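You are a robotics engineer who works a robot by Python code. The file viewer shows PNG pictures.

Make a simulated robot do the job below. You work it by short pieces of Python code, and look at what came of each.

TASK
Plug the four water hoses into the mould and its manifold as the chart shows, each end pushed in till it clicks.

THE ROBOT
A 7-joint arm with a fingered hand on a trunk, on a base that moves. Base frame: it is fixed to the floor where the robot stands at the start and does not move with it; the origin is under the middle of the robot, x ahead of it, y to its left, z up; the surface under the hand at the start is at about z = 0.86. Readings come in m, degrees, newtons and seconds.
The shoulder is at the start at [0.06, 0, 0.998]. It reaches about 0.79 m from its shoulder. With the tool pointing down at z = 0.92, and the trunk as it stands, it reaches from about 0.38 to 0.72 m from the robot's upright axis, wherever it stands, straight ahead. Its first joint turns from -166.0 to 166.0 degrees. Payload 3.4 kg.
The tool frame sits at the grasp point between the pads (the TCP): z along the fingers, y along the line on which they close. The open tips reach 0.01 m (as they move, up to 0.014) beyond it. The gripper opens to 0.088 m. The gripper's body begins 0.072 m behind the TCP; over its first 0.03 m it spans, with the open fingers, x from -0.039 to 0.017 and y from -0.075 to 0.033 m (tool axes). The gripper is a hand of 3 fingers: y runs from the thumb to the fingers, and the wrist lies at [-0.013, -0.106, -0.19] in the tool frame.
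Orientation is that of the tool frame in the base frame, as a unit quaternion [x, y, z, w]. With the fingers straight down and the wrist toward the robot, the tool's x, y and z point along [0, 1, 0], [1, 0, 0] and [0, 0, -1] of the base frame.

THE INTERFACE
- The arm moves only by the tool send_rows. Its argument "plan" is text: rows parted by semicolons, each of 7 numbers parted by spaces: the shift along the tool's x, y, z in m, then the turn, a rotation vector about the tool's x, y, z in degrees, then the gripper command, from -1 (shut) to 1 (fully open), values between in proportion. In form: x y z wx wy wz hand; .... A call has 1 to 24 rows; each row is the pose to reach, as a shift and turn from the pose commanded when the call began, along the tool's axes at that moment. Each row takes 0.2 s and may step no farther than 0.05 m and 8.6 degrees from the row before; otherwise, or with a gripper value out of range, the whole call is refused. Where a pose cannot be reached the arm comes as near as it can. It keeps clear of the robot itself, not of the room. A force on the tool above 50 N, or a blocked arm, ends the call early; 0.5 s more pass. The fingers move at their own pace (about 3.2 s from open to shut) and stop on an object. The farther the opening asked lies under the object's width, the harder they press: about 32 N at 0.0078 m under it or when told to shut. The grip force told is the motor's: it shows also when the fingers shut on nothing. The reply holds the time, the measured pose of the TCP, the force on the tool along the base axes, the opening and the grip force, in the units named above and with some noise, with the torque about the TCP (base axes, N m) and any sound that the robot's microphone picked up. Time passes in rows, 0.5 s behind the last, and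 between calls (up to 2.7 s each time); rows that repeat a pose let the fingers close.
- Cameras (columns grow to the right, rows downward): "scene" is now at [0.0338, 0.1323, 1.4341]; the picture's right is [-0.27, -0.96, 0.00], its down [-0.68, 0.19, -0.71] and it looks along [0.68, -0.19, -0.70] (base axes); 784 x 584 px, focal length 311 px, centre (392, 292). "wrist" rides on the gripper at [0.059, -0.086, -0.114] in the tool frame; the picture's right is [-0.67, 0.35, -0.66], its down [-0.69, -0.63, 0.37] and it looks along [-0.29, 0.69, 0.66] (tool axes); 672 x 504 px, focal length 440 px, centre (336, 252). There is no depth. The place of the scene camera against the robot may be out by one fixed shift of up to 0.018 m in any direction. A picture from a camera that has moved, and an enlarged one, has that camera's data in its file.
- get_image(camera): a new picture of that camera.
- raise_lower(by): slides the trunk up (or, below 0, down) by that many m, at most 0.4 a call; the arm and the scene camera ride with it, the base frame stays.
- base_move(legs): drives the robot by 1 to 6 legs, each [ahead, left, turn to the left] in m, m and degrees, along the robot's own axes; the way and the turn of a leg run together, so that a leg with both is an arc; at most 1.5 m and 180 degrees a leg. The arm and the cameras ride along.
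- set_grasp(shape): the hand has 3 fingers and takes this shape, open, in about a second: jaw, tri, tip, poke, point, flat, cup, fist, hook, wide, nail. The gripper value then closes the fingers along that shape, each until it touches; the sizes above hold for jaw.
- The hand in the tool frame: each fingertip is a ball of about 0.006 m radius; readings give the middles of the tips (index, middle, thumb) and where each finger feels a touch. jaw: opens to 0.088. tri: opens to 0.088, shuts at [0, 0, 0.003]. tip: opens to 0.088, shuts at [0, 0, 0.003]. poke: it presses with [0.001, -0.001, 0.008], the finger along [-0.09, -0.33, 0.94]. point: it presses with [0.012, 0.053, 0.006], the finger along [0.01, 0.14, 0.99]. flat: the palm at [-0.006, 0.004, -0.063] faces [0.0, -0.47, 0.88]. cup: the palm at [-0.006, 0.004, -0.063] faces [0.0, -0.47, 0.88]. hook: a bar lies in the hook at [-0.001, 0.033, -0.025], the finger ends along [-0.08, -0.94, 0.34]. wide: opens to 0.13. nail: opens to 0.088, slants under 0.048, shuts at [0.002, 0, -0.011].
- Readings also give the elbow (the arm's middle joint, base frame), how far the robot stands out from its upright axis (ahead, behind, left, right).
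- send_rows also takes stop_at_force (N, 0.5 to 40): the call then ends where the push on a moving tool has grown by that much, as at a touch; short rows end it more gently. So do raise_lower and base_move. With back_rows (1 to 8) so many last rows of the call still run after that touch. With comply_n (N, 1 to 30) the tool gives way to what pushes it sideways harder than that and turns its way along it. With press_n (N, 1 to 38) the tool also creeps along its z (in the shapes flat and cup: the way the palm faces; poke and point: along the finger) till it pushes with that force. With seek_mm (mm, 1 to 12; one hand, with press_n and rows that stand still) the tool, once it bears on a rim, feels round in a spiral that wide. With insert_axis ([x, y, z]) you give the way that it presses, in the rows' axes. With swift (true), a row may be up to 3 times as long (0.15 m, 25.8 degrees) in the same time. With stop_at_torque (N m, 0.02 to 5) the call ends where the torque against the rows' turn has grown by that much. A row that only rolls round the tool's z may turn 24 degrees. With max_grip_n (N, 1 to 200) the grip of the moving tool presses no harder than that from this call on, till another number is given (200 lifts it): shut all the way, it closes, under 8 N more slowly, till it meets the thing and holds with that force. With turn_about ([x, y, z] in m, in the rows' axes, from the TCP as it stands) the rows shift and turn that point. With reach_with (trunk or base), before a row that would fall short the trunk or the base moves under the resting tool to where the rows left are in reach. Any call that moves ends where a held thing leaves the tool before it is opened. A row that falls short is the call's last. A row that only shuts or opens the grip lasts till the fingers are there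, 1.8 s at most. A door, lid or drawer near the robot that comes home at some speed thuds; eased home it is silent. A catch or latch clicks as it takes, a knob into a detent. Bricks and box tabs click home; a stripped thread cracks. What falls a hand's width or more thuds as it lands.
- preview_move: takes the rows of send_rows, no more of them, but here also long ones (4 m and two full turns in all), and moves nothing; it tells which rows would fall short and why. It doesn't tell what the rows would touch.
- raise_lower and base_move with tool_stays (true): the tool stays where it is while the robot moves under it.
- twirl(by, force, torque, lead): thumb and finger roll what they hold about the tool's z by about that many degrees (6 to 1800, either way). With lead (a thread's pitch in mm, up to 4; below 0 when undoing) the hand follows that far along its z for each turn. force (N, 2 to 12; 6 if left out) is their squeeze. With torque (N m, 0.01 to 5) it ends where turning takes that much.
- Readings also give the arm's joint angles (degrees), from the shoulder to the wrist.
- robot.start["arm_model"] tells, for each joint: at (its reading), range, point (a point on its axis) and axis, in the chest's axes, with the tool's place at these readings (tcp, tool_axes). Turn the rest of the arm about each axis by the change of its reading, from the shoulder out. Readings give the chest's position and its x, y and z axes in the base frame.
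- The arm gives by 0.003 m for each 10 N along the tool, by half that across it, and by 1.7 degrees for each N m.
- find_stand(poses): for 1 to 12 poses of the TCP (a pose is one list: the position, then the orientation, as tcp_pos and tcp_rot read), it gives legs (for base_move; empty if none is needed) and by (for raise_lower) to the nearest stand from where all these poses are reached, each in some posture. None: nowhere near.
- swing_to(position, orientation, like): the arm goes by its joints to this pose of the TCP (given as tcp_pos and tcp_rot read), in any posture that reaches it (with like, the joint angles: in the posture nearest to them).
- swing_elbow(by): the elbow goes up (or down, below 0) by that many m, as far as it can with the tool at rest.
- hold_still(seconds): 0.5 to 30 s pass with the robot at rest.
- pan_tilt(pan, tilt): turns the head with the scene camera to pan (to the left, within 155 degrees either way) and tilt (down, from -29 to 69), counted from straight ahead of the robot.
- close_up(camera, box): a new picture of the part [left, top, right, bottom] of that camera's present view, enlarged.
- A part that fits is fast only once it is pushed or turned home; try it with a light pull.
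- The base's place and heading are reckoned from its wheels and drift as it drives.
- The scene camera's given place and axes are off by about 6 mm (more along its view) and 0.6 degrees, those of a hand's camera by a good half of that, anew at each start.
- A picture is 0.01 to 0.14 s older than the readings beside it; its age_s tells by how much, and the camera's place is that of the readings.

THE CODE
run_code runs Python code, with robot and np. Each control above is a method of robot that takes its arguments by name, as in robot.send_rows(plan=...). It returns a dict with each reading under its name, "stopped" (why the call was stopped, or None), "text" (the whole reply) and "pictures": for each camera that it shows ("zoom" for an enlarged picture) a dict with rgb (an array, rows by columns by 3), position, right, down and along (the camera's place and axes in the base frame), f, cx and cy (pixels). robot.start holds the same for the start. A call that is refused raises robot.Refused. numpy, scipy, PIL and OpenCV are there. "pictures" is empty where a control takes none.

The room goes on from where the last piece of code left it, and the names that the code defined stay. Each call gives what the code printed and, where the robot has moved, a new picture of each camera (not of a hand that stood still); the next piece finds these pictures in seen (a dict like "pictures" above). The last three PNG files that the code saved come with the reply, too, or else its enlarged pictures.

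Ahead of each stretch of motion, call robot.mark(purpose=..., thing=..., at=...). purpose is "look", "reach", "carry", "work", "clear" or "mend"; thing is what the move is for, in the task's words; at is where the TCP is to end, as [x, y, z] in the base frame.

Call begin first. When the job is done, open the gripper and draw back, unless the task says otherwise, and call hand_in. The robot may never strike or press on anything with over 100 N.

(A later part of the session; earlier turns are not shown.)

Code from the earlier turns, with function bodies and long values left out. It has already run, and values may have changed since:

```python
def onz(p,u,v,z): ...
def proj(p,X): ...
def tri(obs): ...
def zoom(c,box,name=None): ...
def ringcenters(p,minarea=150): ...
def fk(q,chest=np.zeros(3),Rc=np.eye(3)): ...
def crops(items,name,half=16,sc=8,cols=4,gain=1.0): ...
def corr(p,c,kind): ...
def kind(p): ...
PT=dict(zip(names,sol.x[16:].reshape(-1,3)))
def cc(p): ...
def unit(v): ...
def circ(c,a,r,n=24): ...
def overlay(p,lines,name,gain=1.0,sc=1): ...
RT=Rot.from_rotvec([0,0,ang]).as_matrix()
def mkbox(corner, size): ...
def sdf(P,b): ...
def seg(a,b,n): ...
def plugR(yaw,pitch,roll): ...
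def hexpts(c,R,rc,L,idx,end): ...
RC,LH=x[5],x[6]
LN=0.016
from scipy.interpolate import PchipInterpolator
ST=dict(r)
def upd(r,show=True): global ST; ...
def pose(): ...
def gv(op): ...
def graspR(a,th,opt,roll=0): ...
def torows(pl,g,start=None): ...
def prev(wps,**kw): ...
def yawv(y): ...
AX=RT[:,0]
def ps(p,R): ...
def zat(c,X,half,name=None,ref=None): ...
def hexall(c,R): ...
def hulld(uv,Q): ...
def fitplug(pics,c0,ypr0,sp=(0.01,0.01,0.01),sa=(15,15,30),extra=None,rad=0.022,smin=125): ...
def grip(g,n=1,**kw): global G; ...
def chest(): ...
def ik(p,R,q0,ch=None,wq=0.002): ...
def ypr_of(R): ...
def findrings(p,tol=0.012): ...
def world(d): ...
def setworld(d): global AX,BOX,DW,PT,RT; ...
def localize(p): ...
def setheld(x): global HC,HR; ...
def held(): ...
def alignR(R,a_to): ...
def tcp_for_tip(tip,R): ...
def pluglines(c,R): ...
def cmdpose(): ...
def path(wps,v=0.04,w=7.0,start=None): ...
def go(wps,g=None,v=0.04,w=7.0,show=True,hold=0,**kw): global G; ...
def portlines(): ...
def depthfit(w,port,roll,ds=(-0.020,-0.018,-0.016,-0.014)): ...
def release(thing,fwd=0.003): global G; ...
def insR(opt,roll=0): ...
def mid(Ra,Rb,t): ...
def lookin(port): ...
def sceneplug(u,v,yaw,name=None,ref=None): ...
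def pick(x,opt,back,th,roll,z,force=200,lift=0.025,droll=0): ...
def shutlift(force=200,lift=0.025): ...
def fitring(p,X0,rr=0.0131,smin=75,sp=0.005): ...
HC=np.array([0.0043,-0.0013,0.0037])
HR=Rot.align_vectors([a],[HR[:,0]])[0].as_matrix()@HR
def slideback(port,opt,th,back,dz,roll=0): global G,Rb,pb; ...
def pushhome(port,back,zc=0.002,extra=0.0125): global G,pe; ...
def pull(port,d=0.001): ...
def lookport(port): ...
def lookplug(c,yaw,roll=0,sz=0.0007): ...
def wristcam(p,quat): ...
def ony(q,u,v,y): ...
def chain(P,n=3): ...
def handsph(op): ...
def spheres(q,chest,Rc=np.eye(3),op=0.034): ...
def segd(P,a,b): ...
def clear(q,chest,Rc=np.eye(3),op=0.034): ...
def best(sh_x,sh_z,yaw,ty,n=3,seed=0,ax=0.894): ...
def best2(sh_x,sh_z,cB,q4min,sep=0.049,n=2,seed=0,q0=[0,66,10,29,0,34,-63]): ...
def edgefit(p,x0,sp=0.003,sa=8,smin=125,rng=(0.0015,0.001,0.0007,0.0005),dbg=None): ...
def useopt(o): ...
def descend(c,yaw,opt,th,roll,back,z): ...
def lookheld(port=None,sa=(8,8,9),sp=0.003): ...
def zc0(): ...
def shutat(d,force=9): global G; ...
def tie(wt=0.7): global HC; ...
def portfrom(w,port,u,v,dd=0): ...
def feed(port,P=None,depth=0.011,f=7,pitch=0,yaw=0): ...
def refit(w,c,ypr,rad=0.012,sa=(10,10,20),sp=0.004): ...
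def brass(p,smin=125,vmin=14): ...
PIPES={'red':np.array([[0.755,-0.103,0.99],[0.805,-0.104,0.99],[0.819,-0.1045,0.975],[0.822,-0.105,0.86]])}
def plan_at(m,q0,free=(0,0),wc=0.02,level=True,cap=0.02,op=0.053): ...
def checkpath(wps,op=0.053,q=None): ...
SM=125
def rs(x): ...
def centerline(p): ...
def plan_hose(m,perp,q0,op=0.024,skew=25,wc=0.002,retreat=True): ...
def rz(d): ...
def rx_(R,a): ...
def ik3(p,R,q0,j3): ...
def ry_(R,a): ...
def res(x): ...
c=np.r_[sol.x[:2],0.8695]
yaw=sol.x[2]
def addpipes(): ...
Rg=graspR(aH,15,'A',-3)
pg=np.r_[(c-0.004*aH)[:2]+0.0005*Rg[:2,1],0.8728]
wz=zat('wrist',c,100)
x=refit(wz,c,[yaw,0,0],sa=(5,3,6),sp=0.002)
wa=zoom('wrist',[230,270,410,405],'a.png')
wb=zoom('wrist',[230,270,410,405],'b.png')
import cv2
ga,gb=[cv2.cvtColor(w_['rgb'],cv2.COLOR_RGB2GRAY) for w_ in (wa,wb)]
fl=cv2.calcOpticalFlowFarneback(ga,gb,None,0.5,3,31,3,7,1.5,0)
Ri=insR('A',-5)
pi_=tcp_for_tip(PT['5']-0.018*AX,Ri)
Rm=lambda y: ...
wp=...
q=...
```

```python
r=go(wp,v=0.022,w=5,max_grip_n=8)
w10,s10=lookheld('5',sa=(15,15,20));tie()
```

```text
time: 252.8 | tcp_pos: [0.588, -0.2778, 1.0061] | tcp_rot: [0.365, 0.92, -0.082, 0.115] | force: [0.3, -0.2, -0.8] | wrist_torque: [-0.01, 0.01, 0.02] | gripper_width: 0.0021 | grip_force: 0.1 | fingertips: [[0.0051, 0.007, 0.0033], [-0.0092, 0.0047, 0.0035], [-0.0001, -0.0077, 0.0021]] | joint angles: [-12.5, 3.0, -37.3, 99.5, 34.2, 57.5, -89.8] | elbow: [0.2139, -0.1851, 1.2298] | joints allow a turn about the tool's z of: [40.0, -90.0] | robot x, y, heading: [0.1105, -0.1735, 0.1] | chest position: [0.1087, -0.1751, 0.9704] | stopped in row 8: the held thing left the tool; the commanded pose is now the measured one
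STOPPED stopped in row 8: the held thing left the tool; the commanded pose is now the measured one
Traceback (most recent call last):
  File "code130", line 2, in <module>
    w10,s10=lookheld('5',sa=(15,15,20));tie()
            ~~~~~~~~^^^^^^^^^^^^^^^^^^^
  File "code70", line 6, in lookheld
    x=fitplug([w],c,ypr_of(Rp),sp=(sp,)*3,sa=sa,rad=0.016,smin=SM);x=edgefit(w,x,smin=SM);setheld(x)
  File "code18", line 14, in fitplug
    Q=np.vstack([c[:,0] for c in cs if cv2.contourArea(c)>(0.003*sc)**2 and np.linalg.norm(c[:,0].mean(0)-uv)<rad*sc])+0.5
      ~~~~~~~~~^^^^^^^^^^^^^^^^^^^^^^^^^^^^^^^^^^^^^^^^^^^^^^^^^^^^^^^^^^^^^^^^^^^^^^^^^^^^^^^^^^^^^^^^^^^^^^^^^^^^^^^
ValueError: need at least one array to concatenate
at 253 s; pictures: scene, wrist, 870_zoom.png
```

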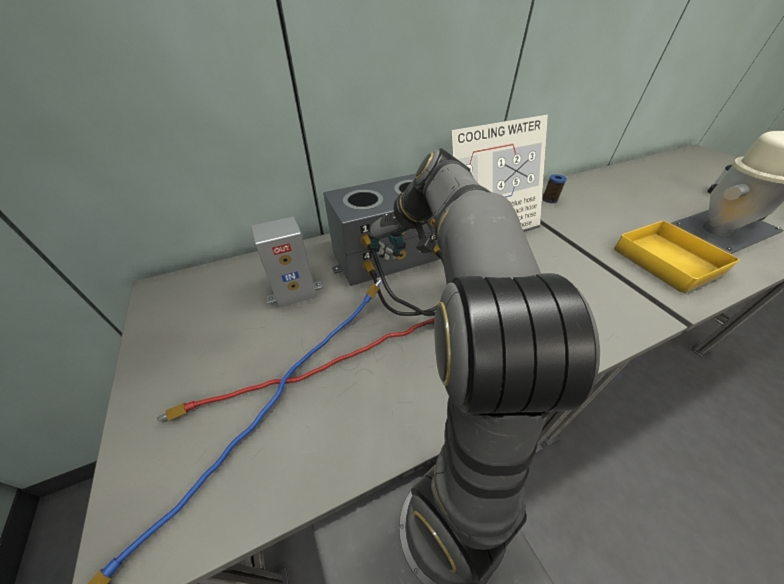

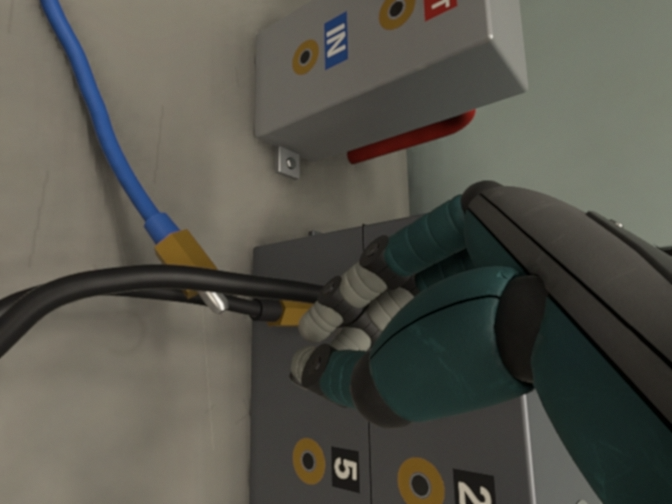

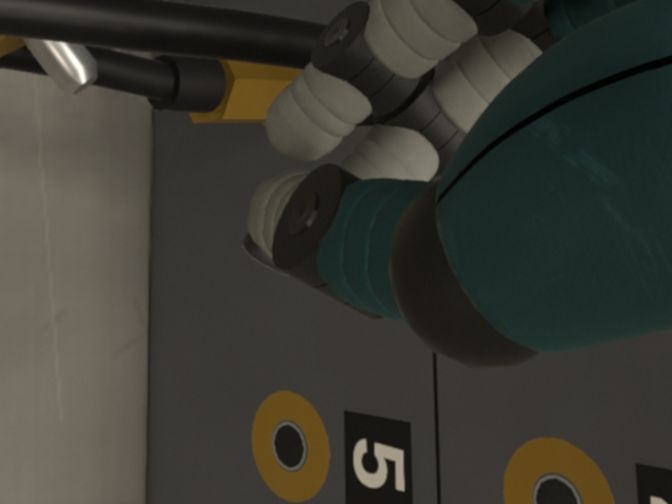

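```python
X,e=tri([(cc(seen['scene']),373,290),(cc(seen['wrist']),189,264)]);print(X,e)
wz=zat('wrist',X,80);sz=zat('scene',X,66)
x=fitplug([wz],X,[-55,15,0],sp=(.003,)*3,sa=(15,15,25),rad=0.014);x=edgefit(wz,x);print(x)
overlay(wz,pluglines(x[:3],plugR(*x[3:])),'a.png',1.4);overlay(sz,pluglines(x[:3],plugR(*x[3:])),'b.png',1.4)
```

```text
[ 0.5972 -0.2389  0.9129] [0.0004290886272187247, 0.00042908862721875425]
edges 116 inliers 116 sd [0.1 0.1 0.2 0.3 0.4 0.2]
[  0.5962  -0.2387   0.914  -65.9793  28.8958  -6.423 ]
at 253 s; pictures: a.png, b.png
```

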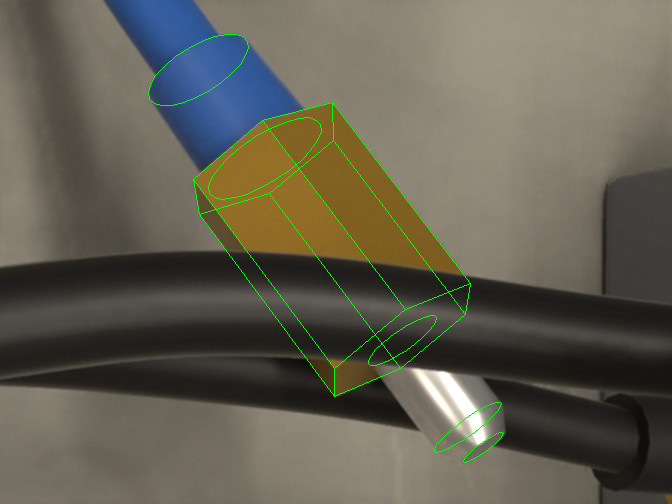

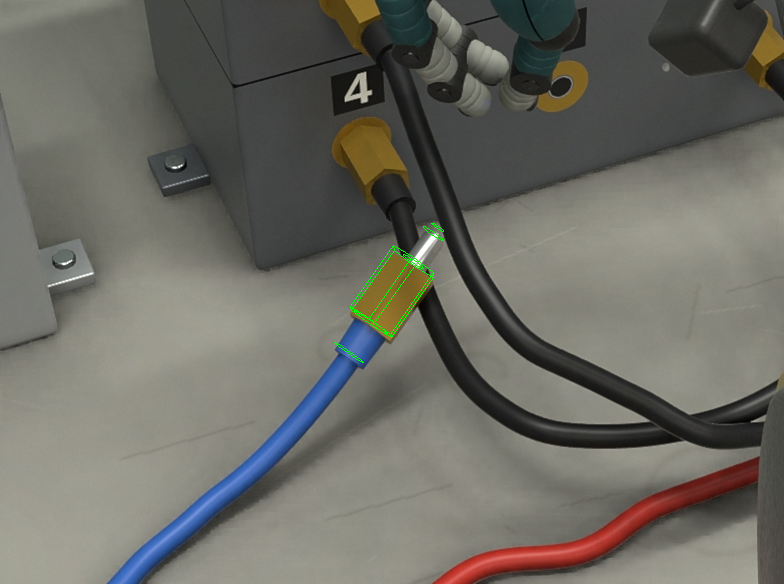

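```python
def curve3(c1,pts1,c2,pts2):
    p2=np.array(pts2,float);t=np.linspace(0,len(p2)-1,150);D=PchipInterpolator(np.arange(len(p2)),p2)(t);out=[]
    for a in pts1:
        rs=[tri([(c1,*a),(c2,*b)]) for b in D];i=int(np.argmin([r_[1][0] for r_ in rs]));out.append(np.r_[rs[i][0],rs[i][1][0]])
    return np.array(out)
h1=curve3(cc(seen['wrist']),[(320,293),(230,281),(160,277),(80,285),(20,318)],cc(sz),[(385,50),(395,70),(425,160),(460,250),(520,335),(620,385),(720,430)])
h4=curve3(cc(seen['wrist']),[(250,308),(170,296),(120,289)],cc(sz),[(398,205),(410,250),(440,335),(490,400),(560,430)])
print(h1.round(3));print(h4.round(3));print(PIPES['p1'].round(3),PIPES['p4'].round(3))
xb=x.copy();cb=(x[:3]+X)/2;Rp=plugR(*x[3:]);a=Rp[:,0]
for th in (10,14):
  for roll in (-36.4,-30,23.6):
    Rg=graspR(a,th,'A',roll);pg=cb-0.003*a-0.002*Rg[:,2]
    q,e=ik3(pg,Rg,ST['joint angles'],-30);cl=clear(q,*chest(),op=0.032)[2]
    print(th,roll,q.round(),round(e,4),{k:round(v,4) for k,v in sorted(cl.items(),key=lambda kv:kv[1])[:3]})
```

```text
[[ 0.618 -0.257  0.981  0.   ]
 [ 0.581 -0.253  0.967  0.   ]
 [ 0.556 -0.252  0.958  0.   ]
 [ 0.533 -0.255  0.95   0.   ]
 [ 0.519 -0.266  0.941  0.   ]]
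[[ 0.64  -0.26   0.91   0.   ]
 [ 0.597 -0.254  0.898  0.   ]
 [ 0.571 -0.251  0.898  0.   ]]
[[ 0.684 -0.261  0.99 ]
 [ 0.634 -0.259  0.988]
 [ 0.594 -0.259  0.965]
 [ 0.554 -0.281  0.915]] [[ 0.684 -0.261  0.915]
 [ 0.634 -0.259  0.913]
 [ 0.564 -0.261  0.89 ]]
10 -36.4 [-34.  21. -30.  99. -31.  54.  -7.] 0.0 {('fing', 'p4'): 0.003, ('fing', 'p1'): 0.0208, ('fing', 'mould'): 0.0296}
10 -30 [-35.  16. -30. 106. -35.  47.  -4.] 0.0 {('fing', 'p4'): 0.0043, ('fing', 'p1'): 0.0203, ('fing', 'mould'): 0.0315}
10 23.6 [-17.  -5. -30. 144. -26. -30. -26.] 0.0 {('fing', 'p4'): -0.0007, ('fing', 'p1'): 0.0157, ('palm', 'p1'): 0.0394}
14 -36.4 [-36.  21. -30. 101. -35.  53.  -4.] 0.0 {('fing', 'p4'): 0.0034, ('fing', 'p1'): 0.0208, ('fing', 'mould'): 0.0305}
14 -30 [-36.  16. -30. 107. -40.  46.  -0.] 0.0 {('fing', 'p4'): 0.0048, ('fing', 'p1'): 0.0203, ('fing', 'mould'): 0.0324}
14 23.6 [-19.  -5. -30. 146. -16. -34. -36.] 0.0 {('fing', 'p4'): -0.0007, ('fing', 'p1'): 0.0168, ('palm', 'p1'): 0.0432}
at 253 s; pictures: none, as the robot has not moved
```

```python
PIPES['p1']=np.vstack([PT['1'],h1[:,:3]]);PIPES['p4']=np.vstack([PT['4'],h4[:,:3]])
Rg=graspR(a,13,'A',-35);pg=cb-0.004*a-0.002*Rg[:,2]
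pre=pg-0.04*Rg[:,2]
wp=[([0.59,-0.225,1.005],mid(pose()[1],Rg,0.55) if mid.__code__.co_argcount>2 else Rg),(pre,Rg)]
cl=checkpath(wp,op=0.03);prev(wp)
if cl>0.008:
    robot.mark(purpose='mend',thing='blue hose end',at=pg.tolist())
    r=go(wp,v=0.025,g=gv(0.03))
    wz2=zat('wrist',cb,100)
    x=fitplug([wz2],cb,xb[3:],sp=(.003,)*3,sa=(5,5,8),rad=0.014);x=edgefit(wz2,x);print(x,xb)
    overlay(wz2,pluglines(x[:3],plugR(*x[3:])),'a.png',1.4)
```

```text
worst (0.0094, ('fing', 'p1'), array([ 0.588, -0.26 ,  1.006])) end q [-33.  20. -23.  95. -35.  59.  -4.]
10 rows: every row is in reach
fingertips at the last pose, as now bent (base frame): [[0.61, -0.202, 0.928], [0.614, -0.212, 0.938], [0.6, -0.206, 0.939]]
time: 255.3 | tcp_pos: [0.6062, -0.205, 0.9367] | tcp_rot: [0.521, 0.723, -0.436, 0.124] | force: [-0.1, -0.3, -0.5] | wrist_torque: [-0.01, 0.0, 0.0] | gripper_width: 0.0307 | grip_force: 0.1 | fingertips: [[0.0052, 0.0213, 0.0027], [-0.0099, 0.021, 0.0032], [0.0005, -0.0219, 0.002]] | joint angles: [-32.3, 20.5, -22.2, 94.9, -35.7, 59.2, -3.4] | elbow: [0.2768, -0.1201, 1.2067] | joints allow a turn about the tool's z of: [140.0, -80.0] | robot x, y, heading: [0.1105, -0.1735, 0.1] | chest position: [0.1089, -0.1747, 0.9704]
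edges 160 inliers 160 sd [0.1 0.2 0.1 0.1 0.2 0.1]
[  0.5958  -0.2378   0.9142 -65.4472  28.625   -6.6091] [  0.5962  -0.2387   0.914  -65.9793  28.8958  -6.423 ]
at 255 s; pictures: scene, wrist, a.png
```

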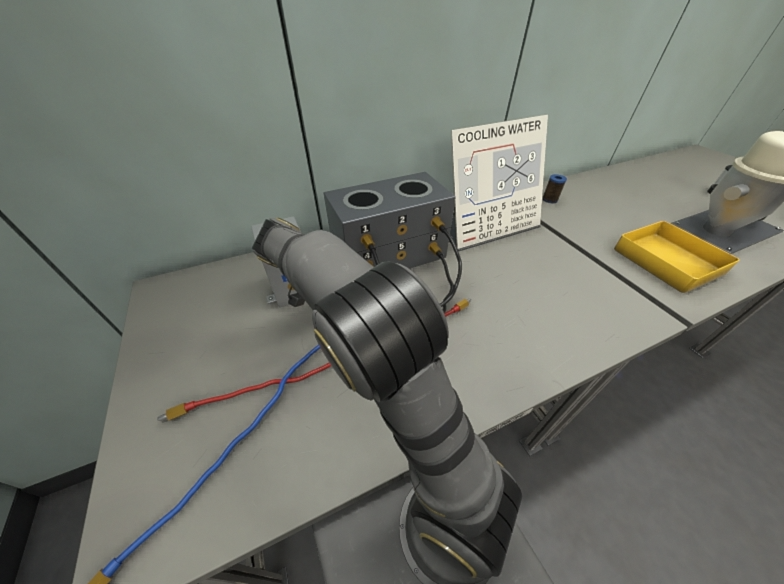

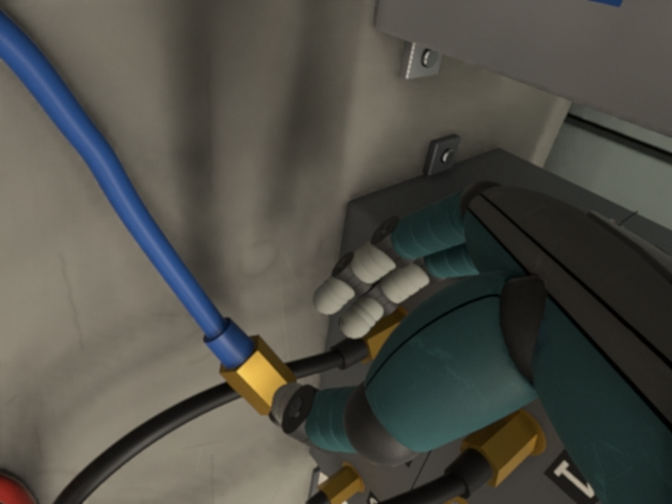

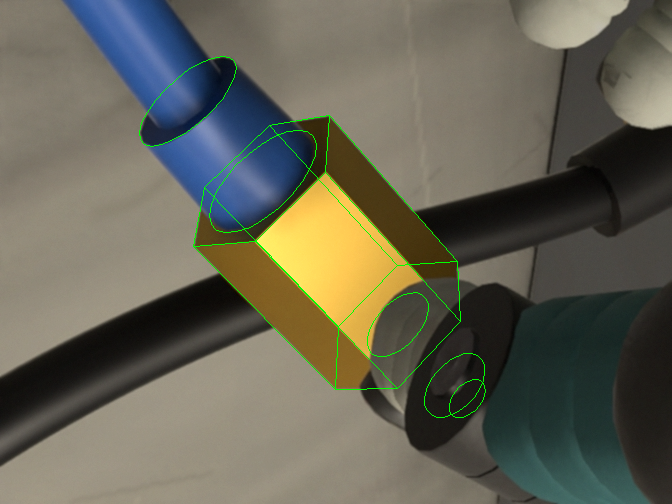

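```python
cb=(x[:3]+xb[:3])/2;xb=x.copy();a=plugR(*x[3:])[:,0]
Rg=graspR(a,13,'A',-36);pg=cb-0.0035*a-0.0015*Rg[:,2]+0.0005*Rg[:,1]
r=go([(pg,Rg)],v=0.012)
wz2=zat('wrist',cb,100)
x=fitplug([wz2],cb,xb[3:],sp=(.003,)*3,sa=(5,5,8),rad=0.014);x=edgefit(wz2,x);print(x,xb);setheld(x);print(HC,zc0())
overlay(wz2,pluglines(x[:3],plugR(*x[3:])),'a.png',1.4)
```

```text
time: 256.6 | tcp_pos: [0.5958, -0.2351, 0.9145] | tcp_rot: [0.517, 0.726, -0.438, 0.119] | force: [-0.1, 1.3, 0.0] | wrist_torque: [-0.01, -0.04, -0.01] | gripper_width: 0.0307 | grip_force: 0.0 | fingertips: [[0.0052, 0.0213, 0.0027], [-0.0099, 0.021, 0.0032], [0.0005, -0.0219, 0.002]] | joint angles: [-30.1, 19.1, -23.6, 101.3, -37.1, 53.3, -3.5] | elbow: [0.2743, -0.1315, 1.2069] | joints allow a turn about the tool's z of: [150.0, -90.0] | robot x, y, heading: [0.1105, -0.1735, 0.1] | chest position: [0.1089, -0.1748, 0.9704]
edges 167 inliers 164 sd [0.1 0.2 0.1 0.1 0.2 0.1]
[  0.5966  -0.2368   0.9147 -65.5387  28.7542  -6.597 ] [  0.5958  -0.2378   0.9142 -65.4472  28.625   -6.6091]
[-0.0016  0.0004  0.001 ] 0.0006022058207587313
at 257 s; pictures: scene, wrist, a.png
```

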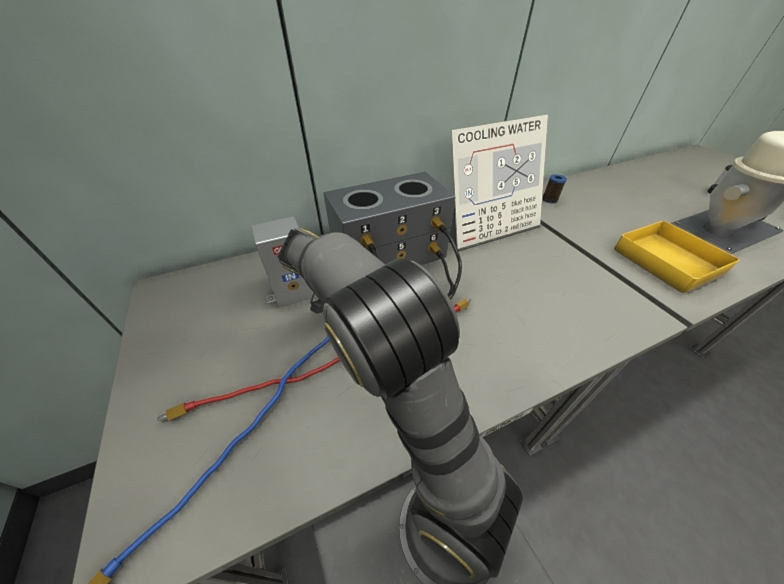

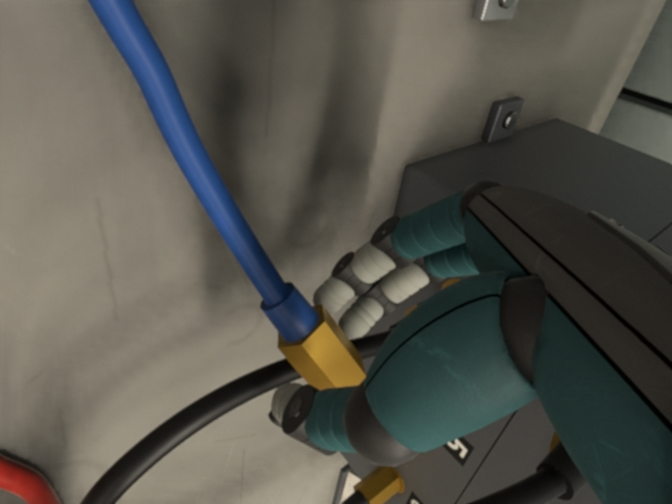

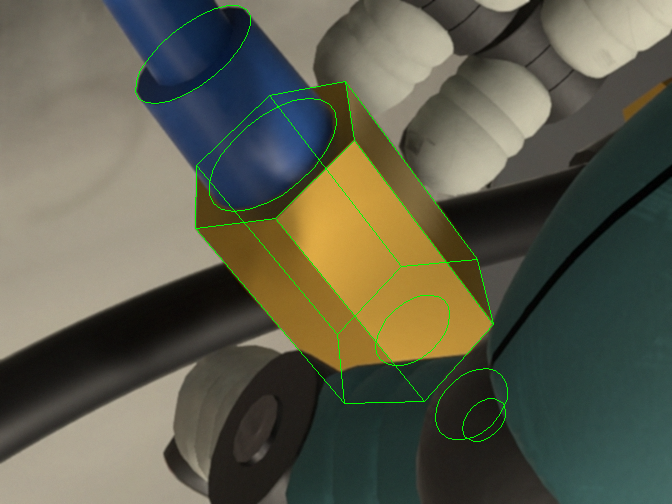

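```python
r=shutat(-0.0007*Rg[:,2]-0.0005*a,10)
w10,s10=lookheld(sa=(8,8,12));tie()
```

```text
time: 258.9 | tcp_pos: [0.5949, -0.2348, 0.9134] | tcp_rot: [0.517, 0.726, -0.438, 0.119] | force: [0.6, 0.2, 0.5] | mean force: [0.24, 0.06, 0.01] | wrist_torque: [0.02, 0.02, -0.02] | gripper_width: 0.0133 | grip_force: 10.1 | fingertips: [[0.0054, 0.0111, 0.0045], [-0.0093, 0.0119, 0.003], [0.0002, -0.0147, 0.0019]] | touch: [[0.0052, 0.0068, 0.0035], [-0.009, 0.0074, 0.0025], [0.0002, -0.0096, 0.0019]] | joint angles: [-30.2, 19.1, -23.6, 101.4, -37.1, 53.3, -3.4] | elbow: [0.2773, -0.1282, 1.2077] | joints allow a turn about the tool's z of: [150.0, -90.0] | robot x, y, heading: [0.1105, -0.1735, 0.1] | chest position: [0.1089, -0.1748, 0.9704]
edges 119 inliers 117 sd [0.1 0.2 0.2 0.1 0.3 0.2]
plug [  0.5943  -0.2389   0.9149 -62.83    28.2349 -10.0521] in tool [-0.0033 -0.0016  0.0024] [-0.9783  0.0369  0.2038] z at x=0: 0.0017
tied by -0.8 mm [-0.0029 -0.0022  0.0015] z at x=0: 0.0009
at 259 s; pictures: scene, wrist, a.png, b.png
```

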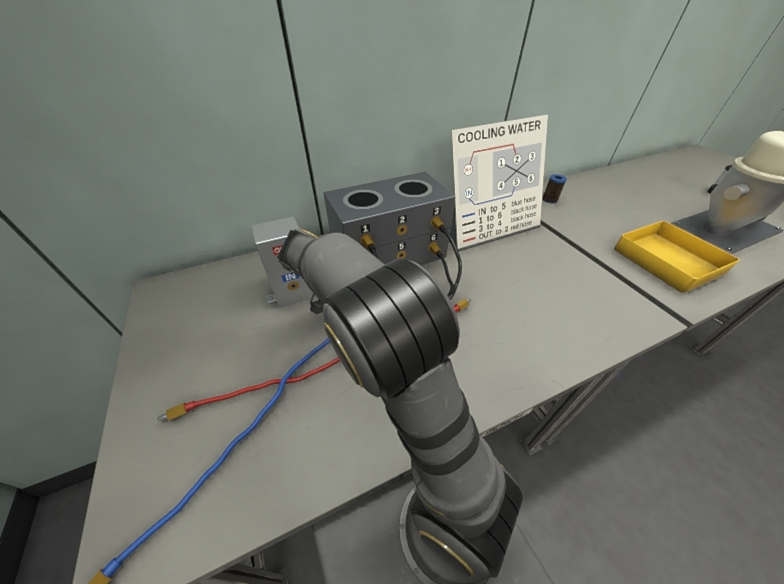

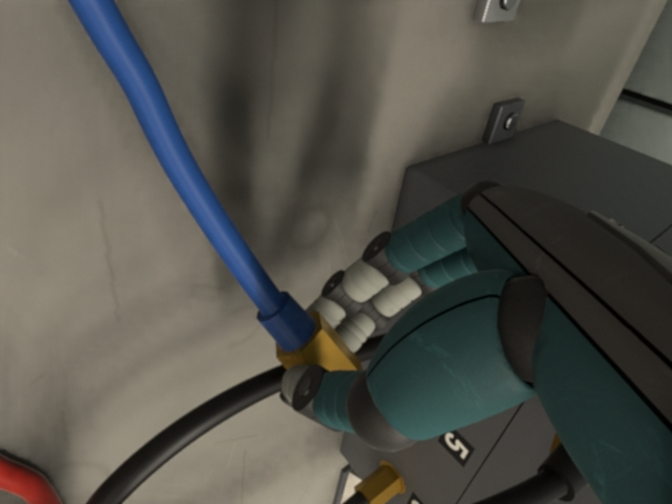

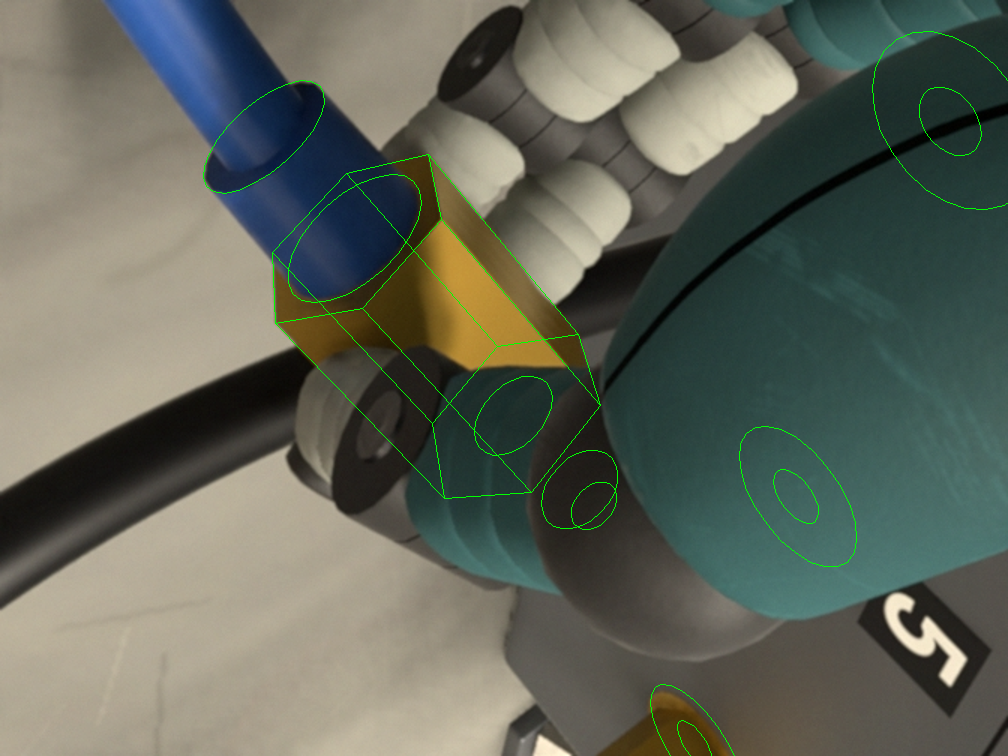

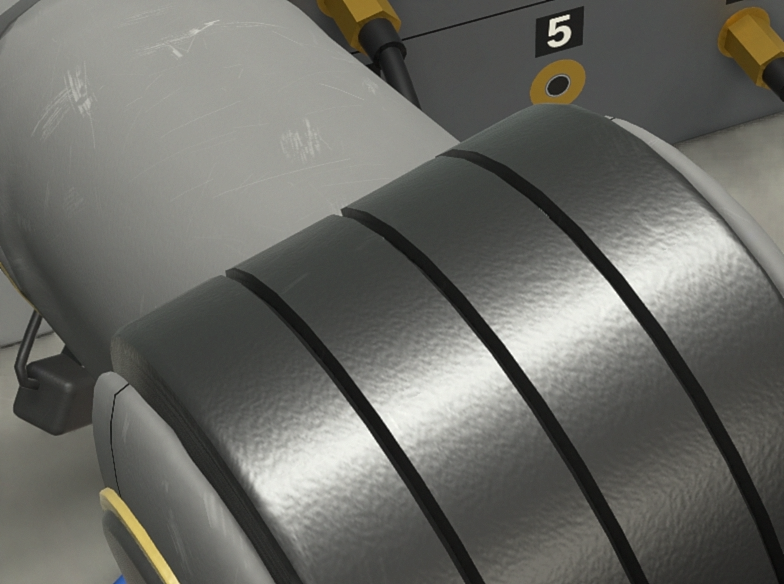

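```python
Ri=insR('A',-12);pi_=tcp_for_tip(PT['5']-0.018*AX,Ri);print(pi_)
Rm=lambda y,pt,ro: graspR(plugR(y,pt,0)[:,0],12,'A',ro)
wp=[([0.592,-0.212,0.925],Rm(-63,25,-33)),([0.588,-0.205,0.975],Rm(-58,16,-27)),([0.578,-0.255,1.003],Rm(-45,8,-21)),([0.588,-0.33,0.975],Rm(-22,2,-15)),(pi_+[-0.015,0.002,0.01],Rm(-6,0,-12)),(pi_,Ri)]
checkpath(wp,op=0.016);prev(wp)
L=PIPES['p1'];print(min(min(segd((p+R@(HC+HR[:,0]*(LH/2+LN)))[None],L[j],L[j+1])[0] for j in range(len(L)-1)) for p,R in path(wp,v=0.005,w=3)))
robot.mark(purpose='carry',thing='blue hose end to port 5',at=pi_.tolist())
r=go(wp,v=0.022,w=5,max_grip_n=10)
w10,s10=lookheld('5',sa=(15,15,20));tie()
```

```text
[ 0.6309 -0.348   0.9153]
worst (0.0079, ('fing', 'p1'), array([ 0.58 , -0.293,  0.996])) end q [  14.   38.  -24.   68.   42.   84. -133.]
14 rows: every row is in reach
fingertips at the last pose, as now bent (base frame): [[0.628, -0.336, 0.908], [0.642, -0.335, 0.912], [0.631, -0.361, 0.917]]
0.022041753238508446
time: 263.2 | tcp_pos: [0.6326, -0.3503, 0.9173] | tcp_rot: [0.021, 0.989, -0.108, 0.102] | force: [0.5, 0.6, -0.4] | wrist_torque: [0.01, 0.01, -0.02] | gripper_width: 0.0126 | grip_force: 9.7 | fingertips: [[0.0054, 0.0111, 0.0045], [-0.0096, 0.0122, 0.0034], [0.0011, -0.015, 0.0026]] | touch: [[0.0043, 0.007, 0.0039], [-0.0103, 0.0065, 0.0032], [0.002, -0.0108, 0.0023]] | joint angles: [13.3, 38.3, -25.1, 67.1, 42.3, 84.3, -132.6] | elbow: [0.3479, -0.2303, 1.1565] | joints allow a turn about the tool's z of: [100.0, -60.0] | robot x, y, heading: [0.1105, -0.1735, 0.1] | chest position: [0.109, -0.1753, 0.9704]
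edges 111 inliers 109 sd [0.2 0.1 0.3 0.2 0.3 0.2]
plug [ 0.637  -0.3525  0.9143 -5.2591 -0.2091 15.423 ] in tool [-0.0037 -0.0013  0.0042] [-0.9752 -0.0254  0.2197] z at x=0: 0.0034
tip-port (along,left,up) mm [-14.9  -4.   -0.8]
tied by -1.5 mm [-0.0029 -0.0023  0.0028] z at x=0: 0.0021
at 263 s; pictures: scene, wrist, a.png, b.png
```

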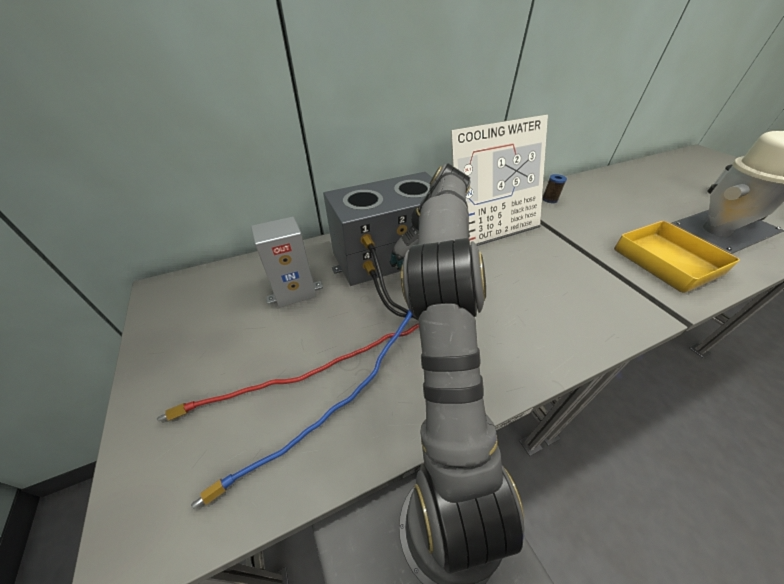

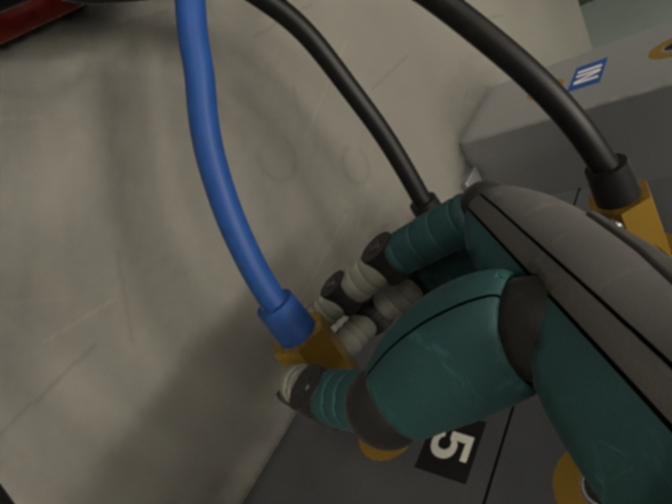

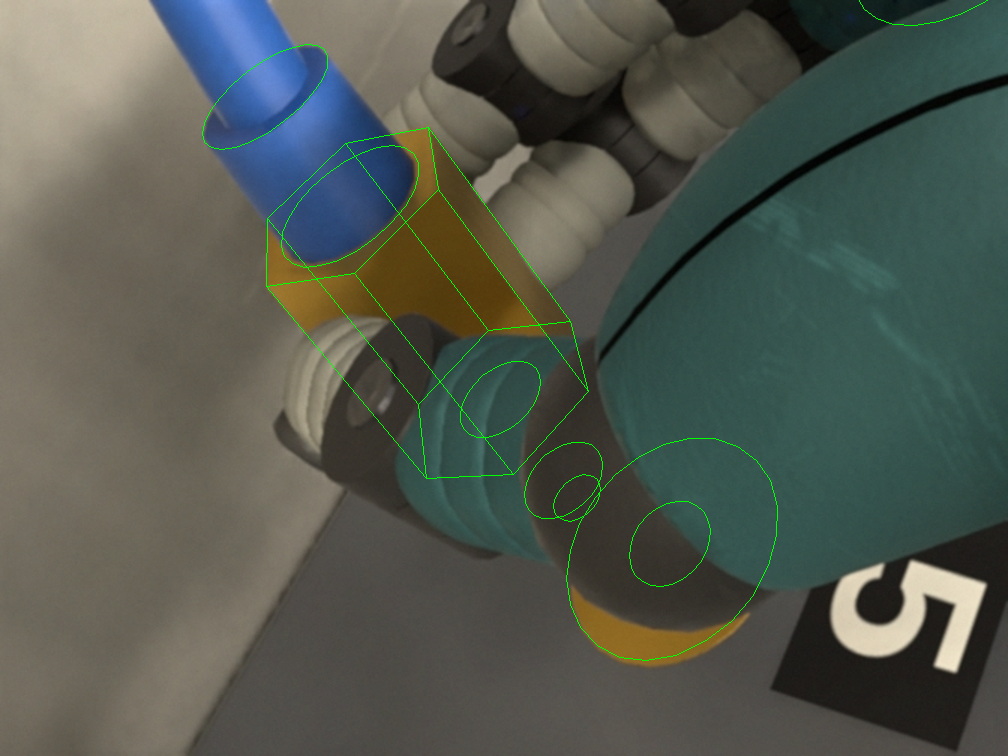

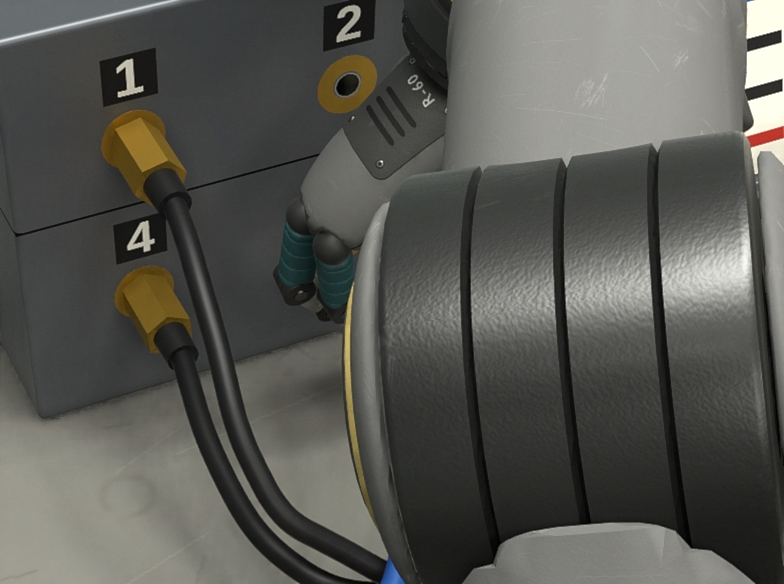

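```python
P=portfrom(w10,'5',672,547)
r=feed('5',P,pitch=1)
```

```text
port [ 0.6823 -0.3518  0.9151] [ 0.6818 -0.3516  0.9149]
edges 119 inliers 116 sd [0.2 0.1 0.2 0.2 0.2 0.2]
plug [ 0.6496 -0.3526  0.914   1.9396 -1.0255 15.0601] in tool [-0.0055 -0.0028  0.0022] [-0.9696  0.0414  0.2411] z at x=0: 0.0009
tip-port (along,left,up) mm [-2.3 -0.  -1.4]
tied by 0.1 mm [-0.0056 -0.0027  0.0023] z at x=0: 0.0009
before feeding [-2.7  0.1 -1.7]
time: 266.4 | tcp_pos: [0.6533, -0.3504, 0.9157] | tcp_rot: [-0.01, 0.988, -0.106, 0.116] | force: [-3.3, 1.3, 0.4] | wrist_torque: [0.02, 0.02, -0.04] | gripper_width: 0.0123 | grip_force: 10.5 | fingertips: [[0.0052, 0.0104, 0.0035], [-0.0087, 0.012, 0.0038], [0.0007, -0.0148, 0.0037]] | touch: [[0.004, 0.0073, 0.0033], [-0.0088, 0.0091, 0.0035], [0.001, -0.0107, 0.0029]] | joint angles: [15.4, 43.9, -23.3, 57.5, 43.1, 87.5, -133.3] | elbow: [0.361, -0.2425, 1.138] | joints allow a turn about the tool's z of: [110.0, -30.0] | robot x, y, heading: [0.1105, -0.1735, 0.1] | chest position: [0.1087, -0.1752, 0.9704] | stopped in row 7: the force on the tool changed by as much as was asked; the commanded pose now lies on the row's line, as far along as the tool got
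STOPPED stopped in row 7: the force on the tool changed by as much as was asked; the commanded pose now lies on the row's line, as far along as the tool got
edges 124 inliers 124 sd [0.1 0.1 0.2 0.2 0.2 0.2]
[ 0.6561 -0.3529  0.9144  2.6682  2.4843 17.7846] [-0.0023 -0.0021  0.0024] tip-port [3.7 0.4 0.6]
at 266 s; pictures: scene, wrist, a.png, b.png, c.png
```

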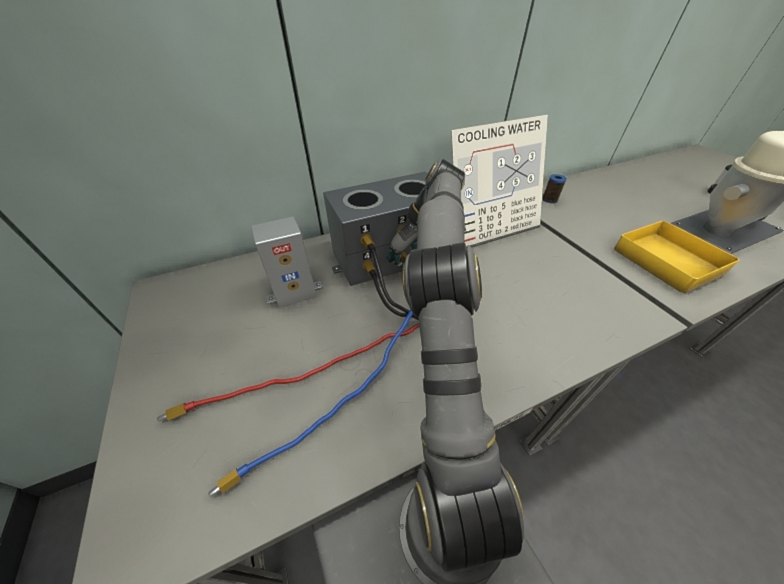

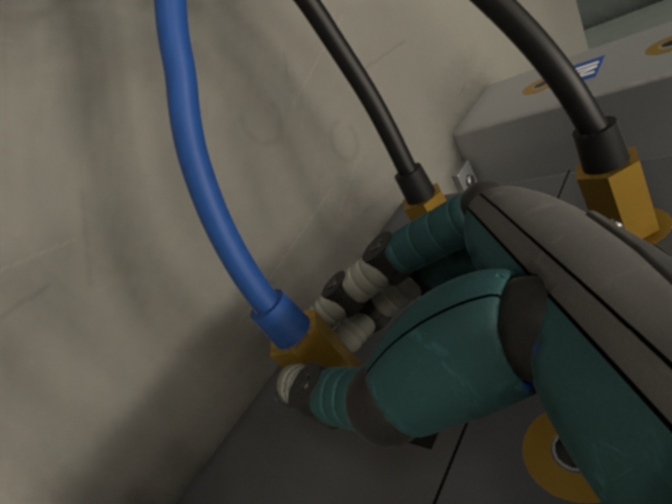

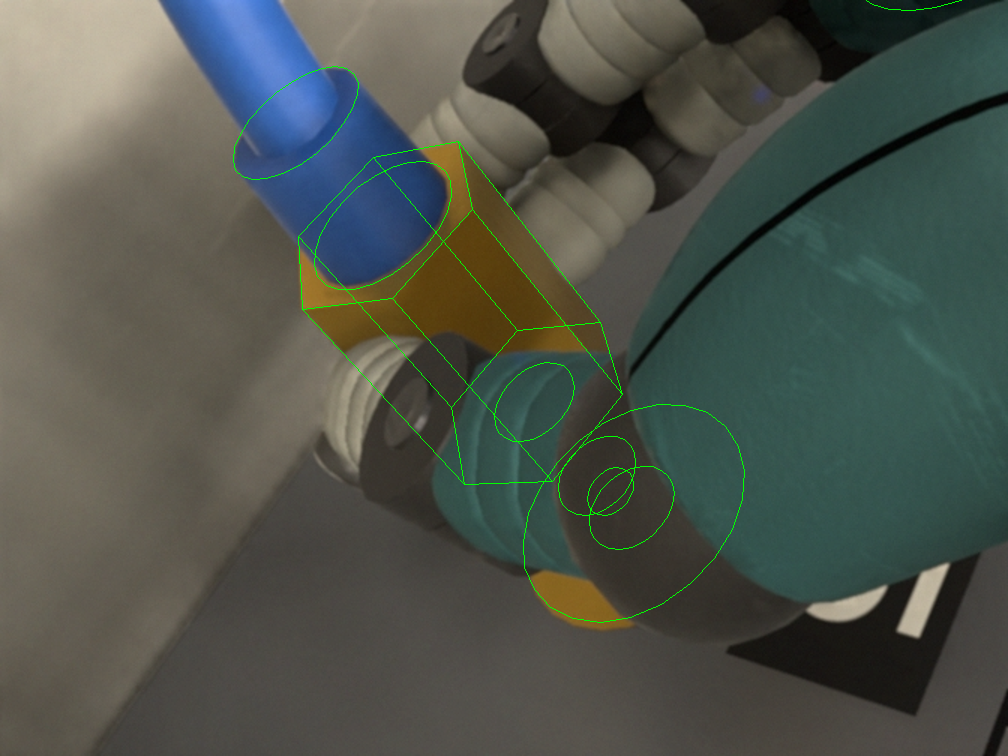

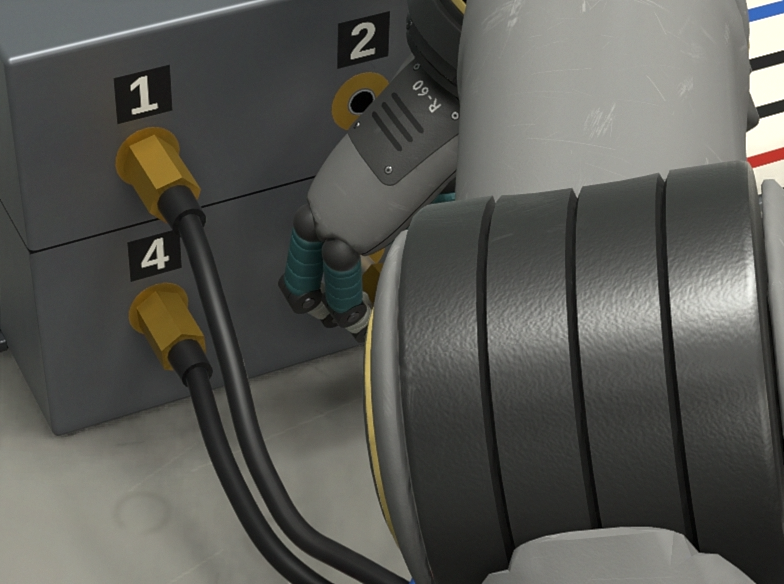

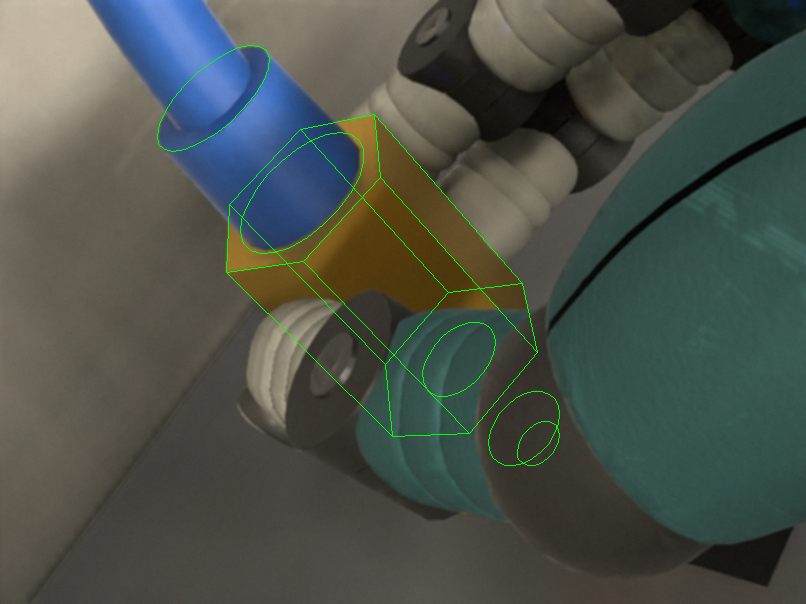

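```python
def checkin(P,name='c.png'):
    c,Rp=held();w=zat('wrist',c,120);x=edgefit(w,np.r_[c-0.001*AX,ypr_of(Rp)],sp=0.002,sa=4,smin=SM,rng=(0.002,0.0013,0.0008,0.0005));setheld(x);c,Rp=held()
    print(x,HC,'tip-port',(RT.T@(c+Rp[:,0]*(LH/2+LN)-P)*1000).round(1));overlay(w,pluglines(c,Rp),name,1.5,sc=1.2)
st=cmdpose();R2=rz(-3)@st[1]
r=go([(st[0]+[0.0015,0.0013,0.0005],R2),(st[0]+[0.007,0.0013,0.0005],R2)],v=0.0025,w=1.5,stop_at_force=6,max_grip_n=12)
checkin(P)
```

```text
time: 267.8 | tcp_pos: [0.6597, -0.3478, 0.9168] | tcp_rot: [0.012, 0.988, -0.108, 0.112] | force: [-5.9, -0.6, 1.9] | wrist_torque: [0.0, -0.01, -0.07] | gripper_width: 0.0121 | grip_force: 11.4 | fingertips: [[0.006, 0.0092, 0.0034], [-0.0106, 0.0122, 0.0026], [0.0007, -0.0148, 0.0037]] | touch: [[0.0063, 0.0073, 0.0035], [-0.0101, 0.0078, 0.0037], [0.0005, -0.0114, 0.0034]] | joint angles: [15.0, 44.3, -23.4, 57.0, 43.5, 86.4, -130.5] | elbow: [0.3632, -0.2406, 1.1349] | joints allow a turn about the tool's z of: [250.0, -30.0] | robot x, y, heading: [0.1104, -0.1735, 0.1] | chest position: [0.1083, -0.1752, 0.9704]
edges 73 inliers 69 sd [0.4 0.3 0.5 0.3 0.4 0.5]
[ 0.6626 -0.3525  0.9136  1.0737  3.4522 17.531 ] [-0.0021 -0.0038  0.0046] tip-port [10.2  0.1  0.4]
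at 268 s; pictures: scene, wrist, c.png
```

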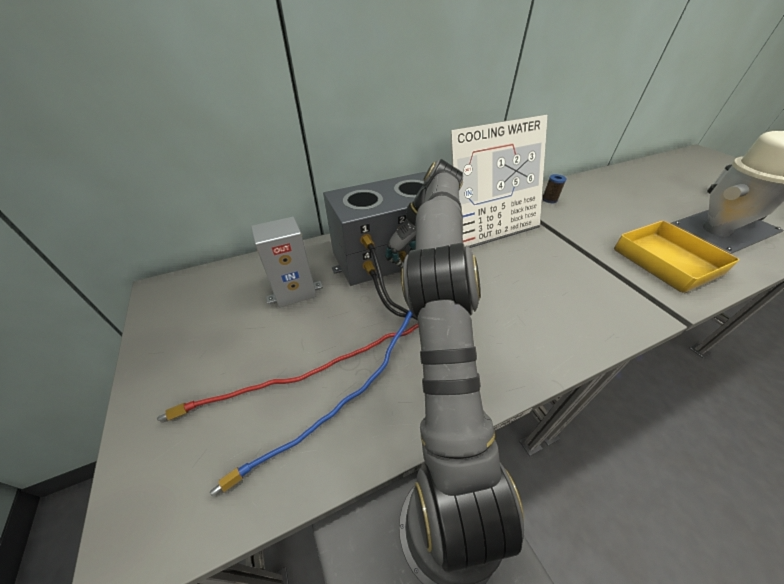

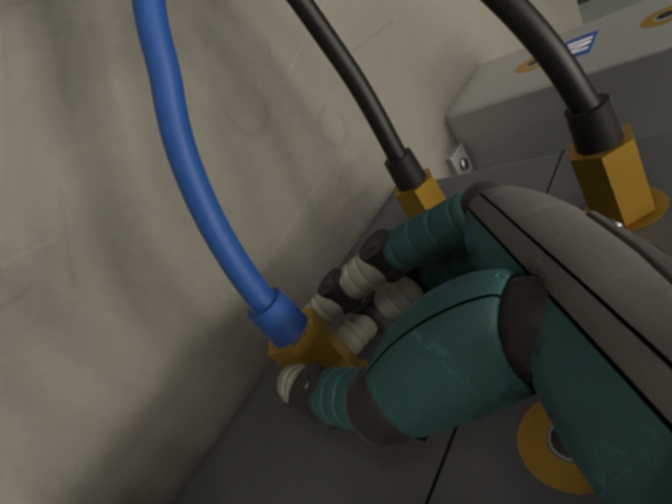

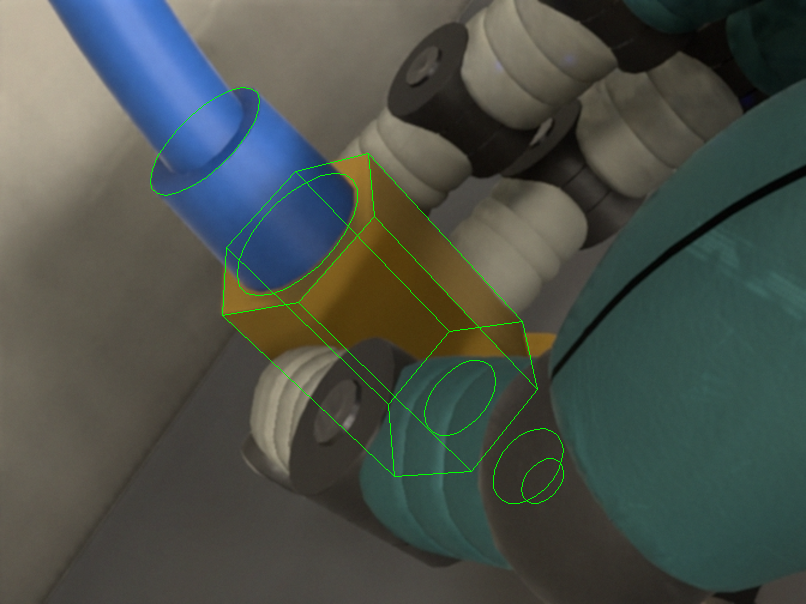

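```python
slideback('5','A',21,0.019,0.0015,roll=-8)
```

```text
time: 269.3 | tcp_pos: [0.6438, -0.3505, 0.9156] | tcp_rot: [-0.001, 0.981, -0.074, 0.182] | force: [0.4, 0.4, 1.0] | wrist_torque: [0.04, 0.01, 0.03] | gripper_width: 0.0237 | grip_force: 0.1 | fingertips: [[0.0062, 0.0183, 0.0036], [-0.0087, 0.019, 0.0029], [-0.0002, -0.0202, 0.003]] | joint angles: [17.7, 36.8, -21.1, 70.7, 47.6, 81.1, -142.9] | elbow: [0.3381, -0.2412, 1.161] | joints allow a turn about the tool's z of: [100.0, -60.0] | robot x, y, heading: [0.1105, -0.1735, 0.1] | chest position: [0.109, -0.1753, 0.9704]
edges 86 inliers 85 sd [0.3 0.2 0.3 0.3 0.3 0.2]
[ 0.6601 -0.3525  0.9146 -0.8039  2.6718 17.2323] in tool [-0.0149 -0.0014  0.007 ] [-0.9489  0.0043  0.3155] axis at tool x=0: [ 0.     -0.0015  0.0021] tip-port [ 8.3 -1.   1.1]
at 269 s; pictures: scene, wrist, a.png
```

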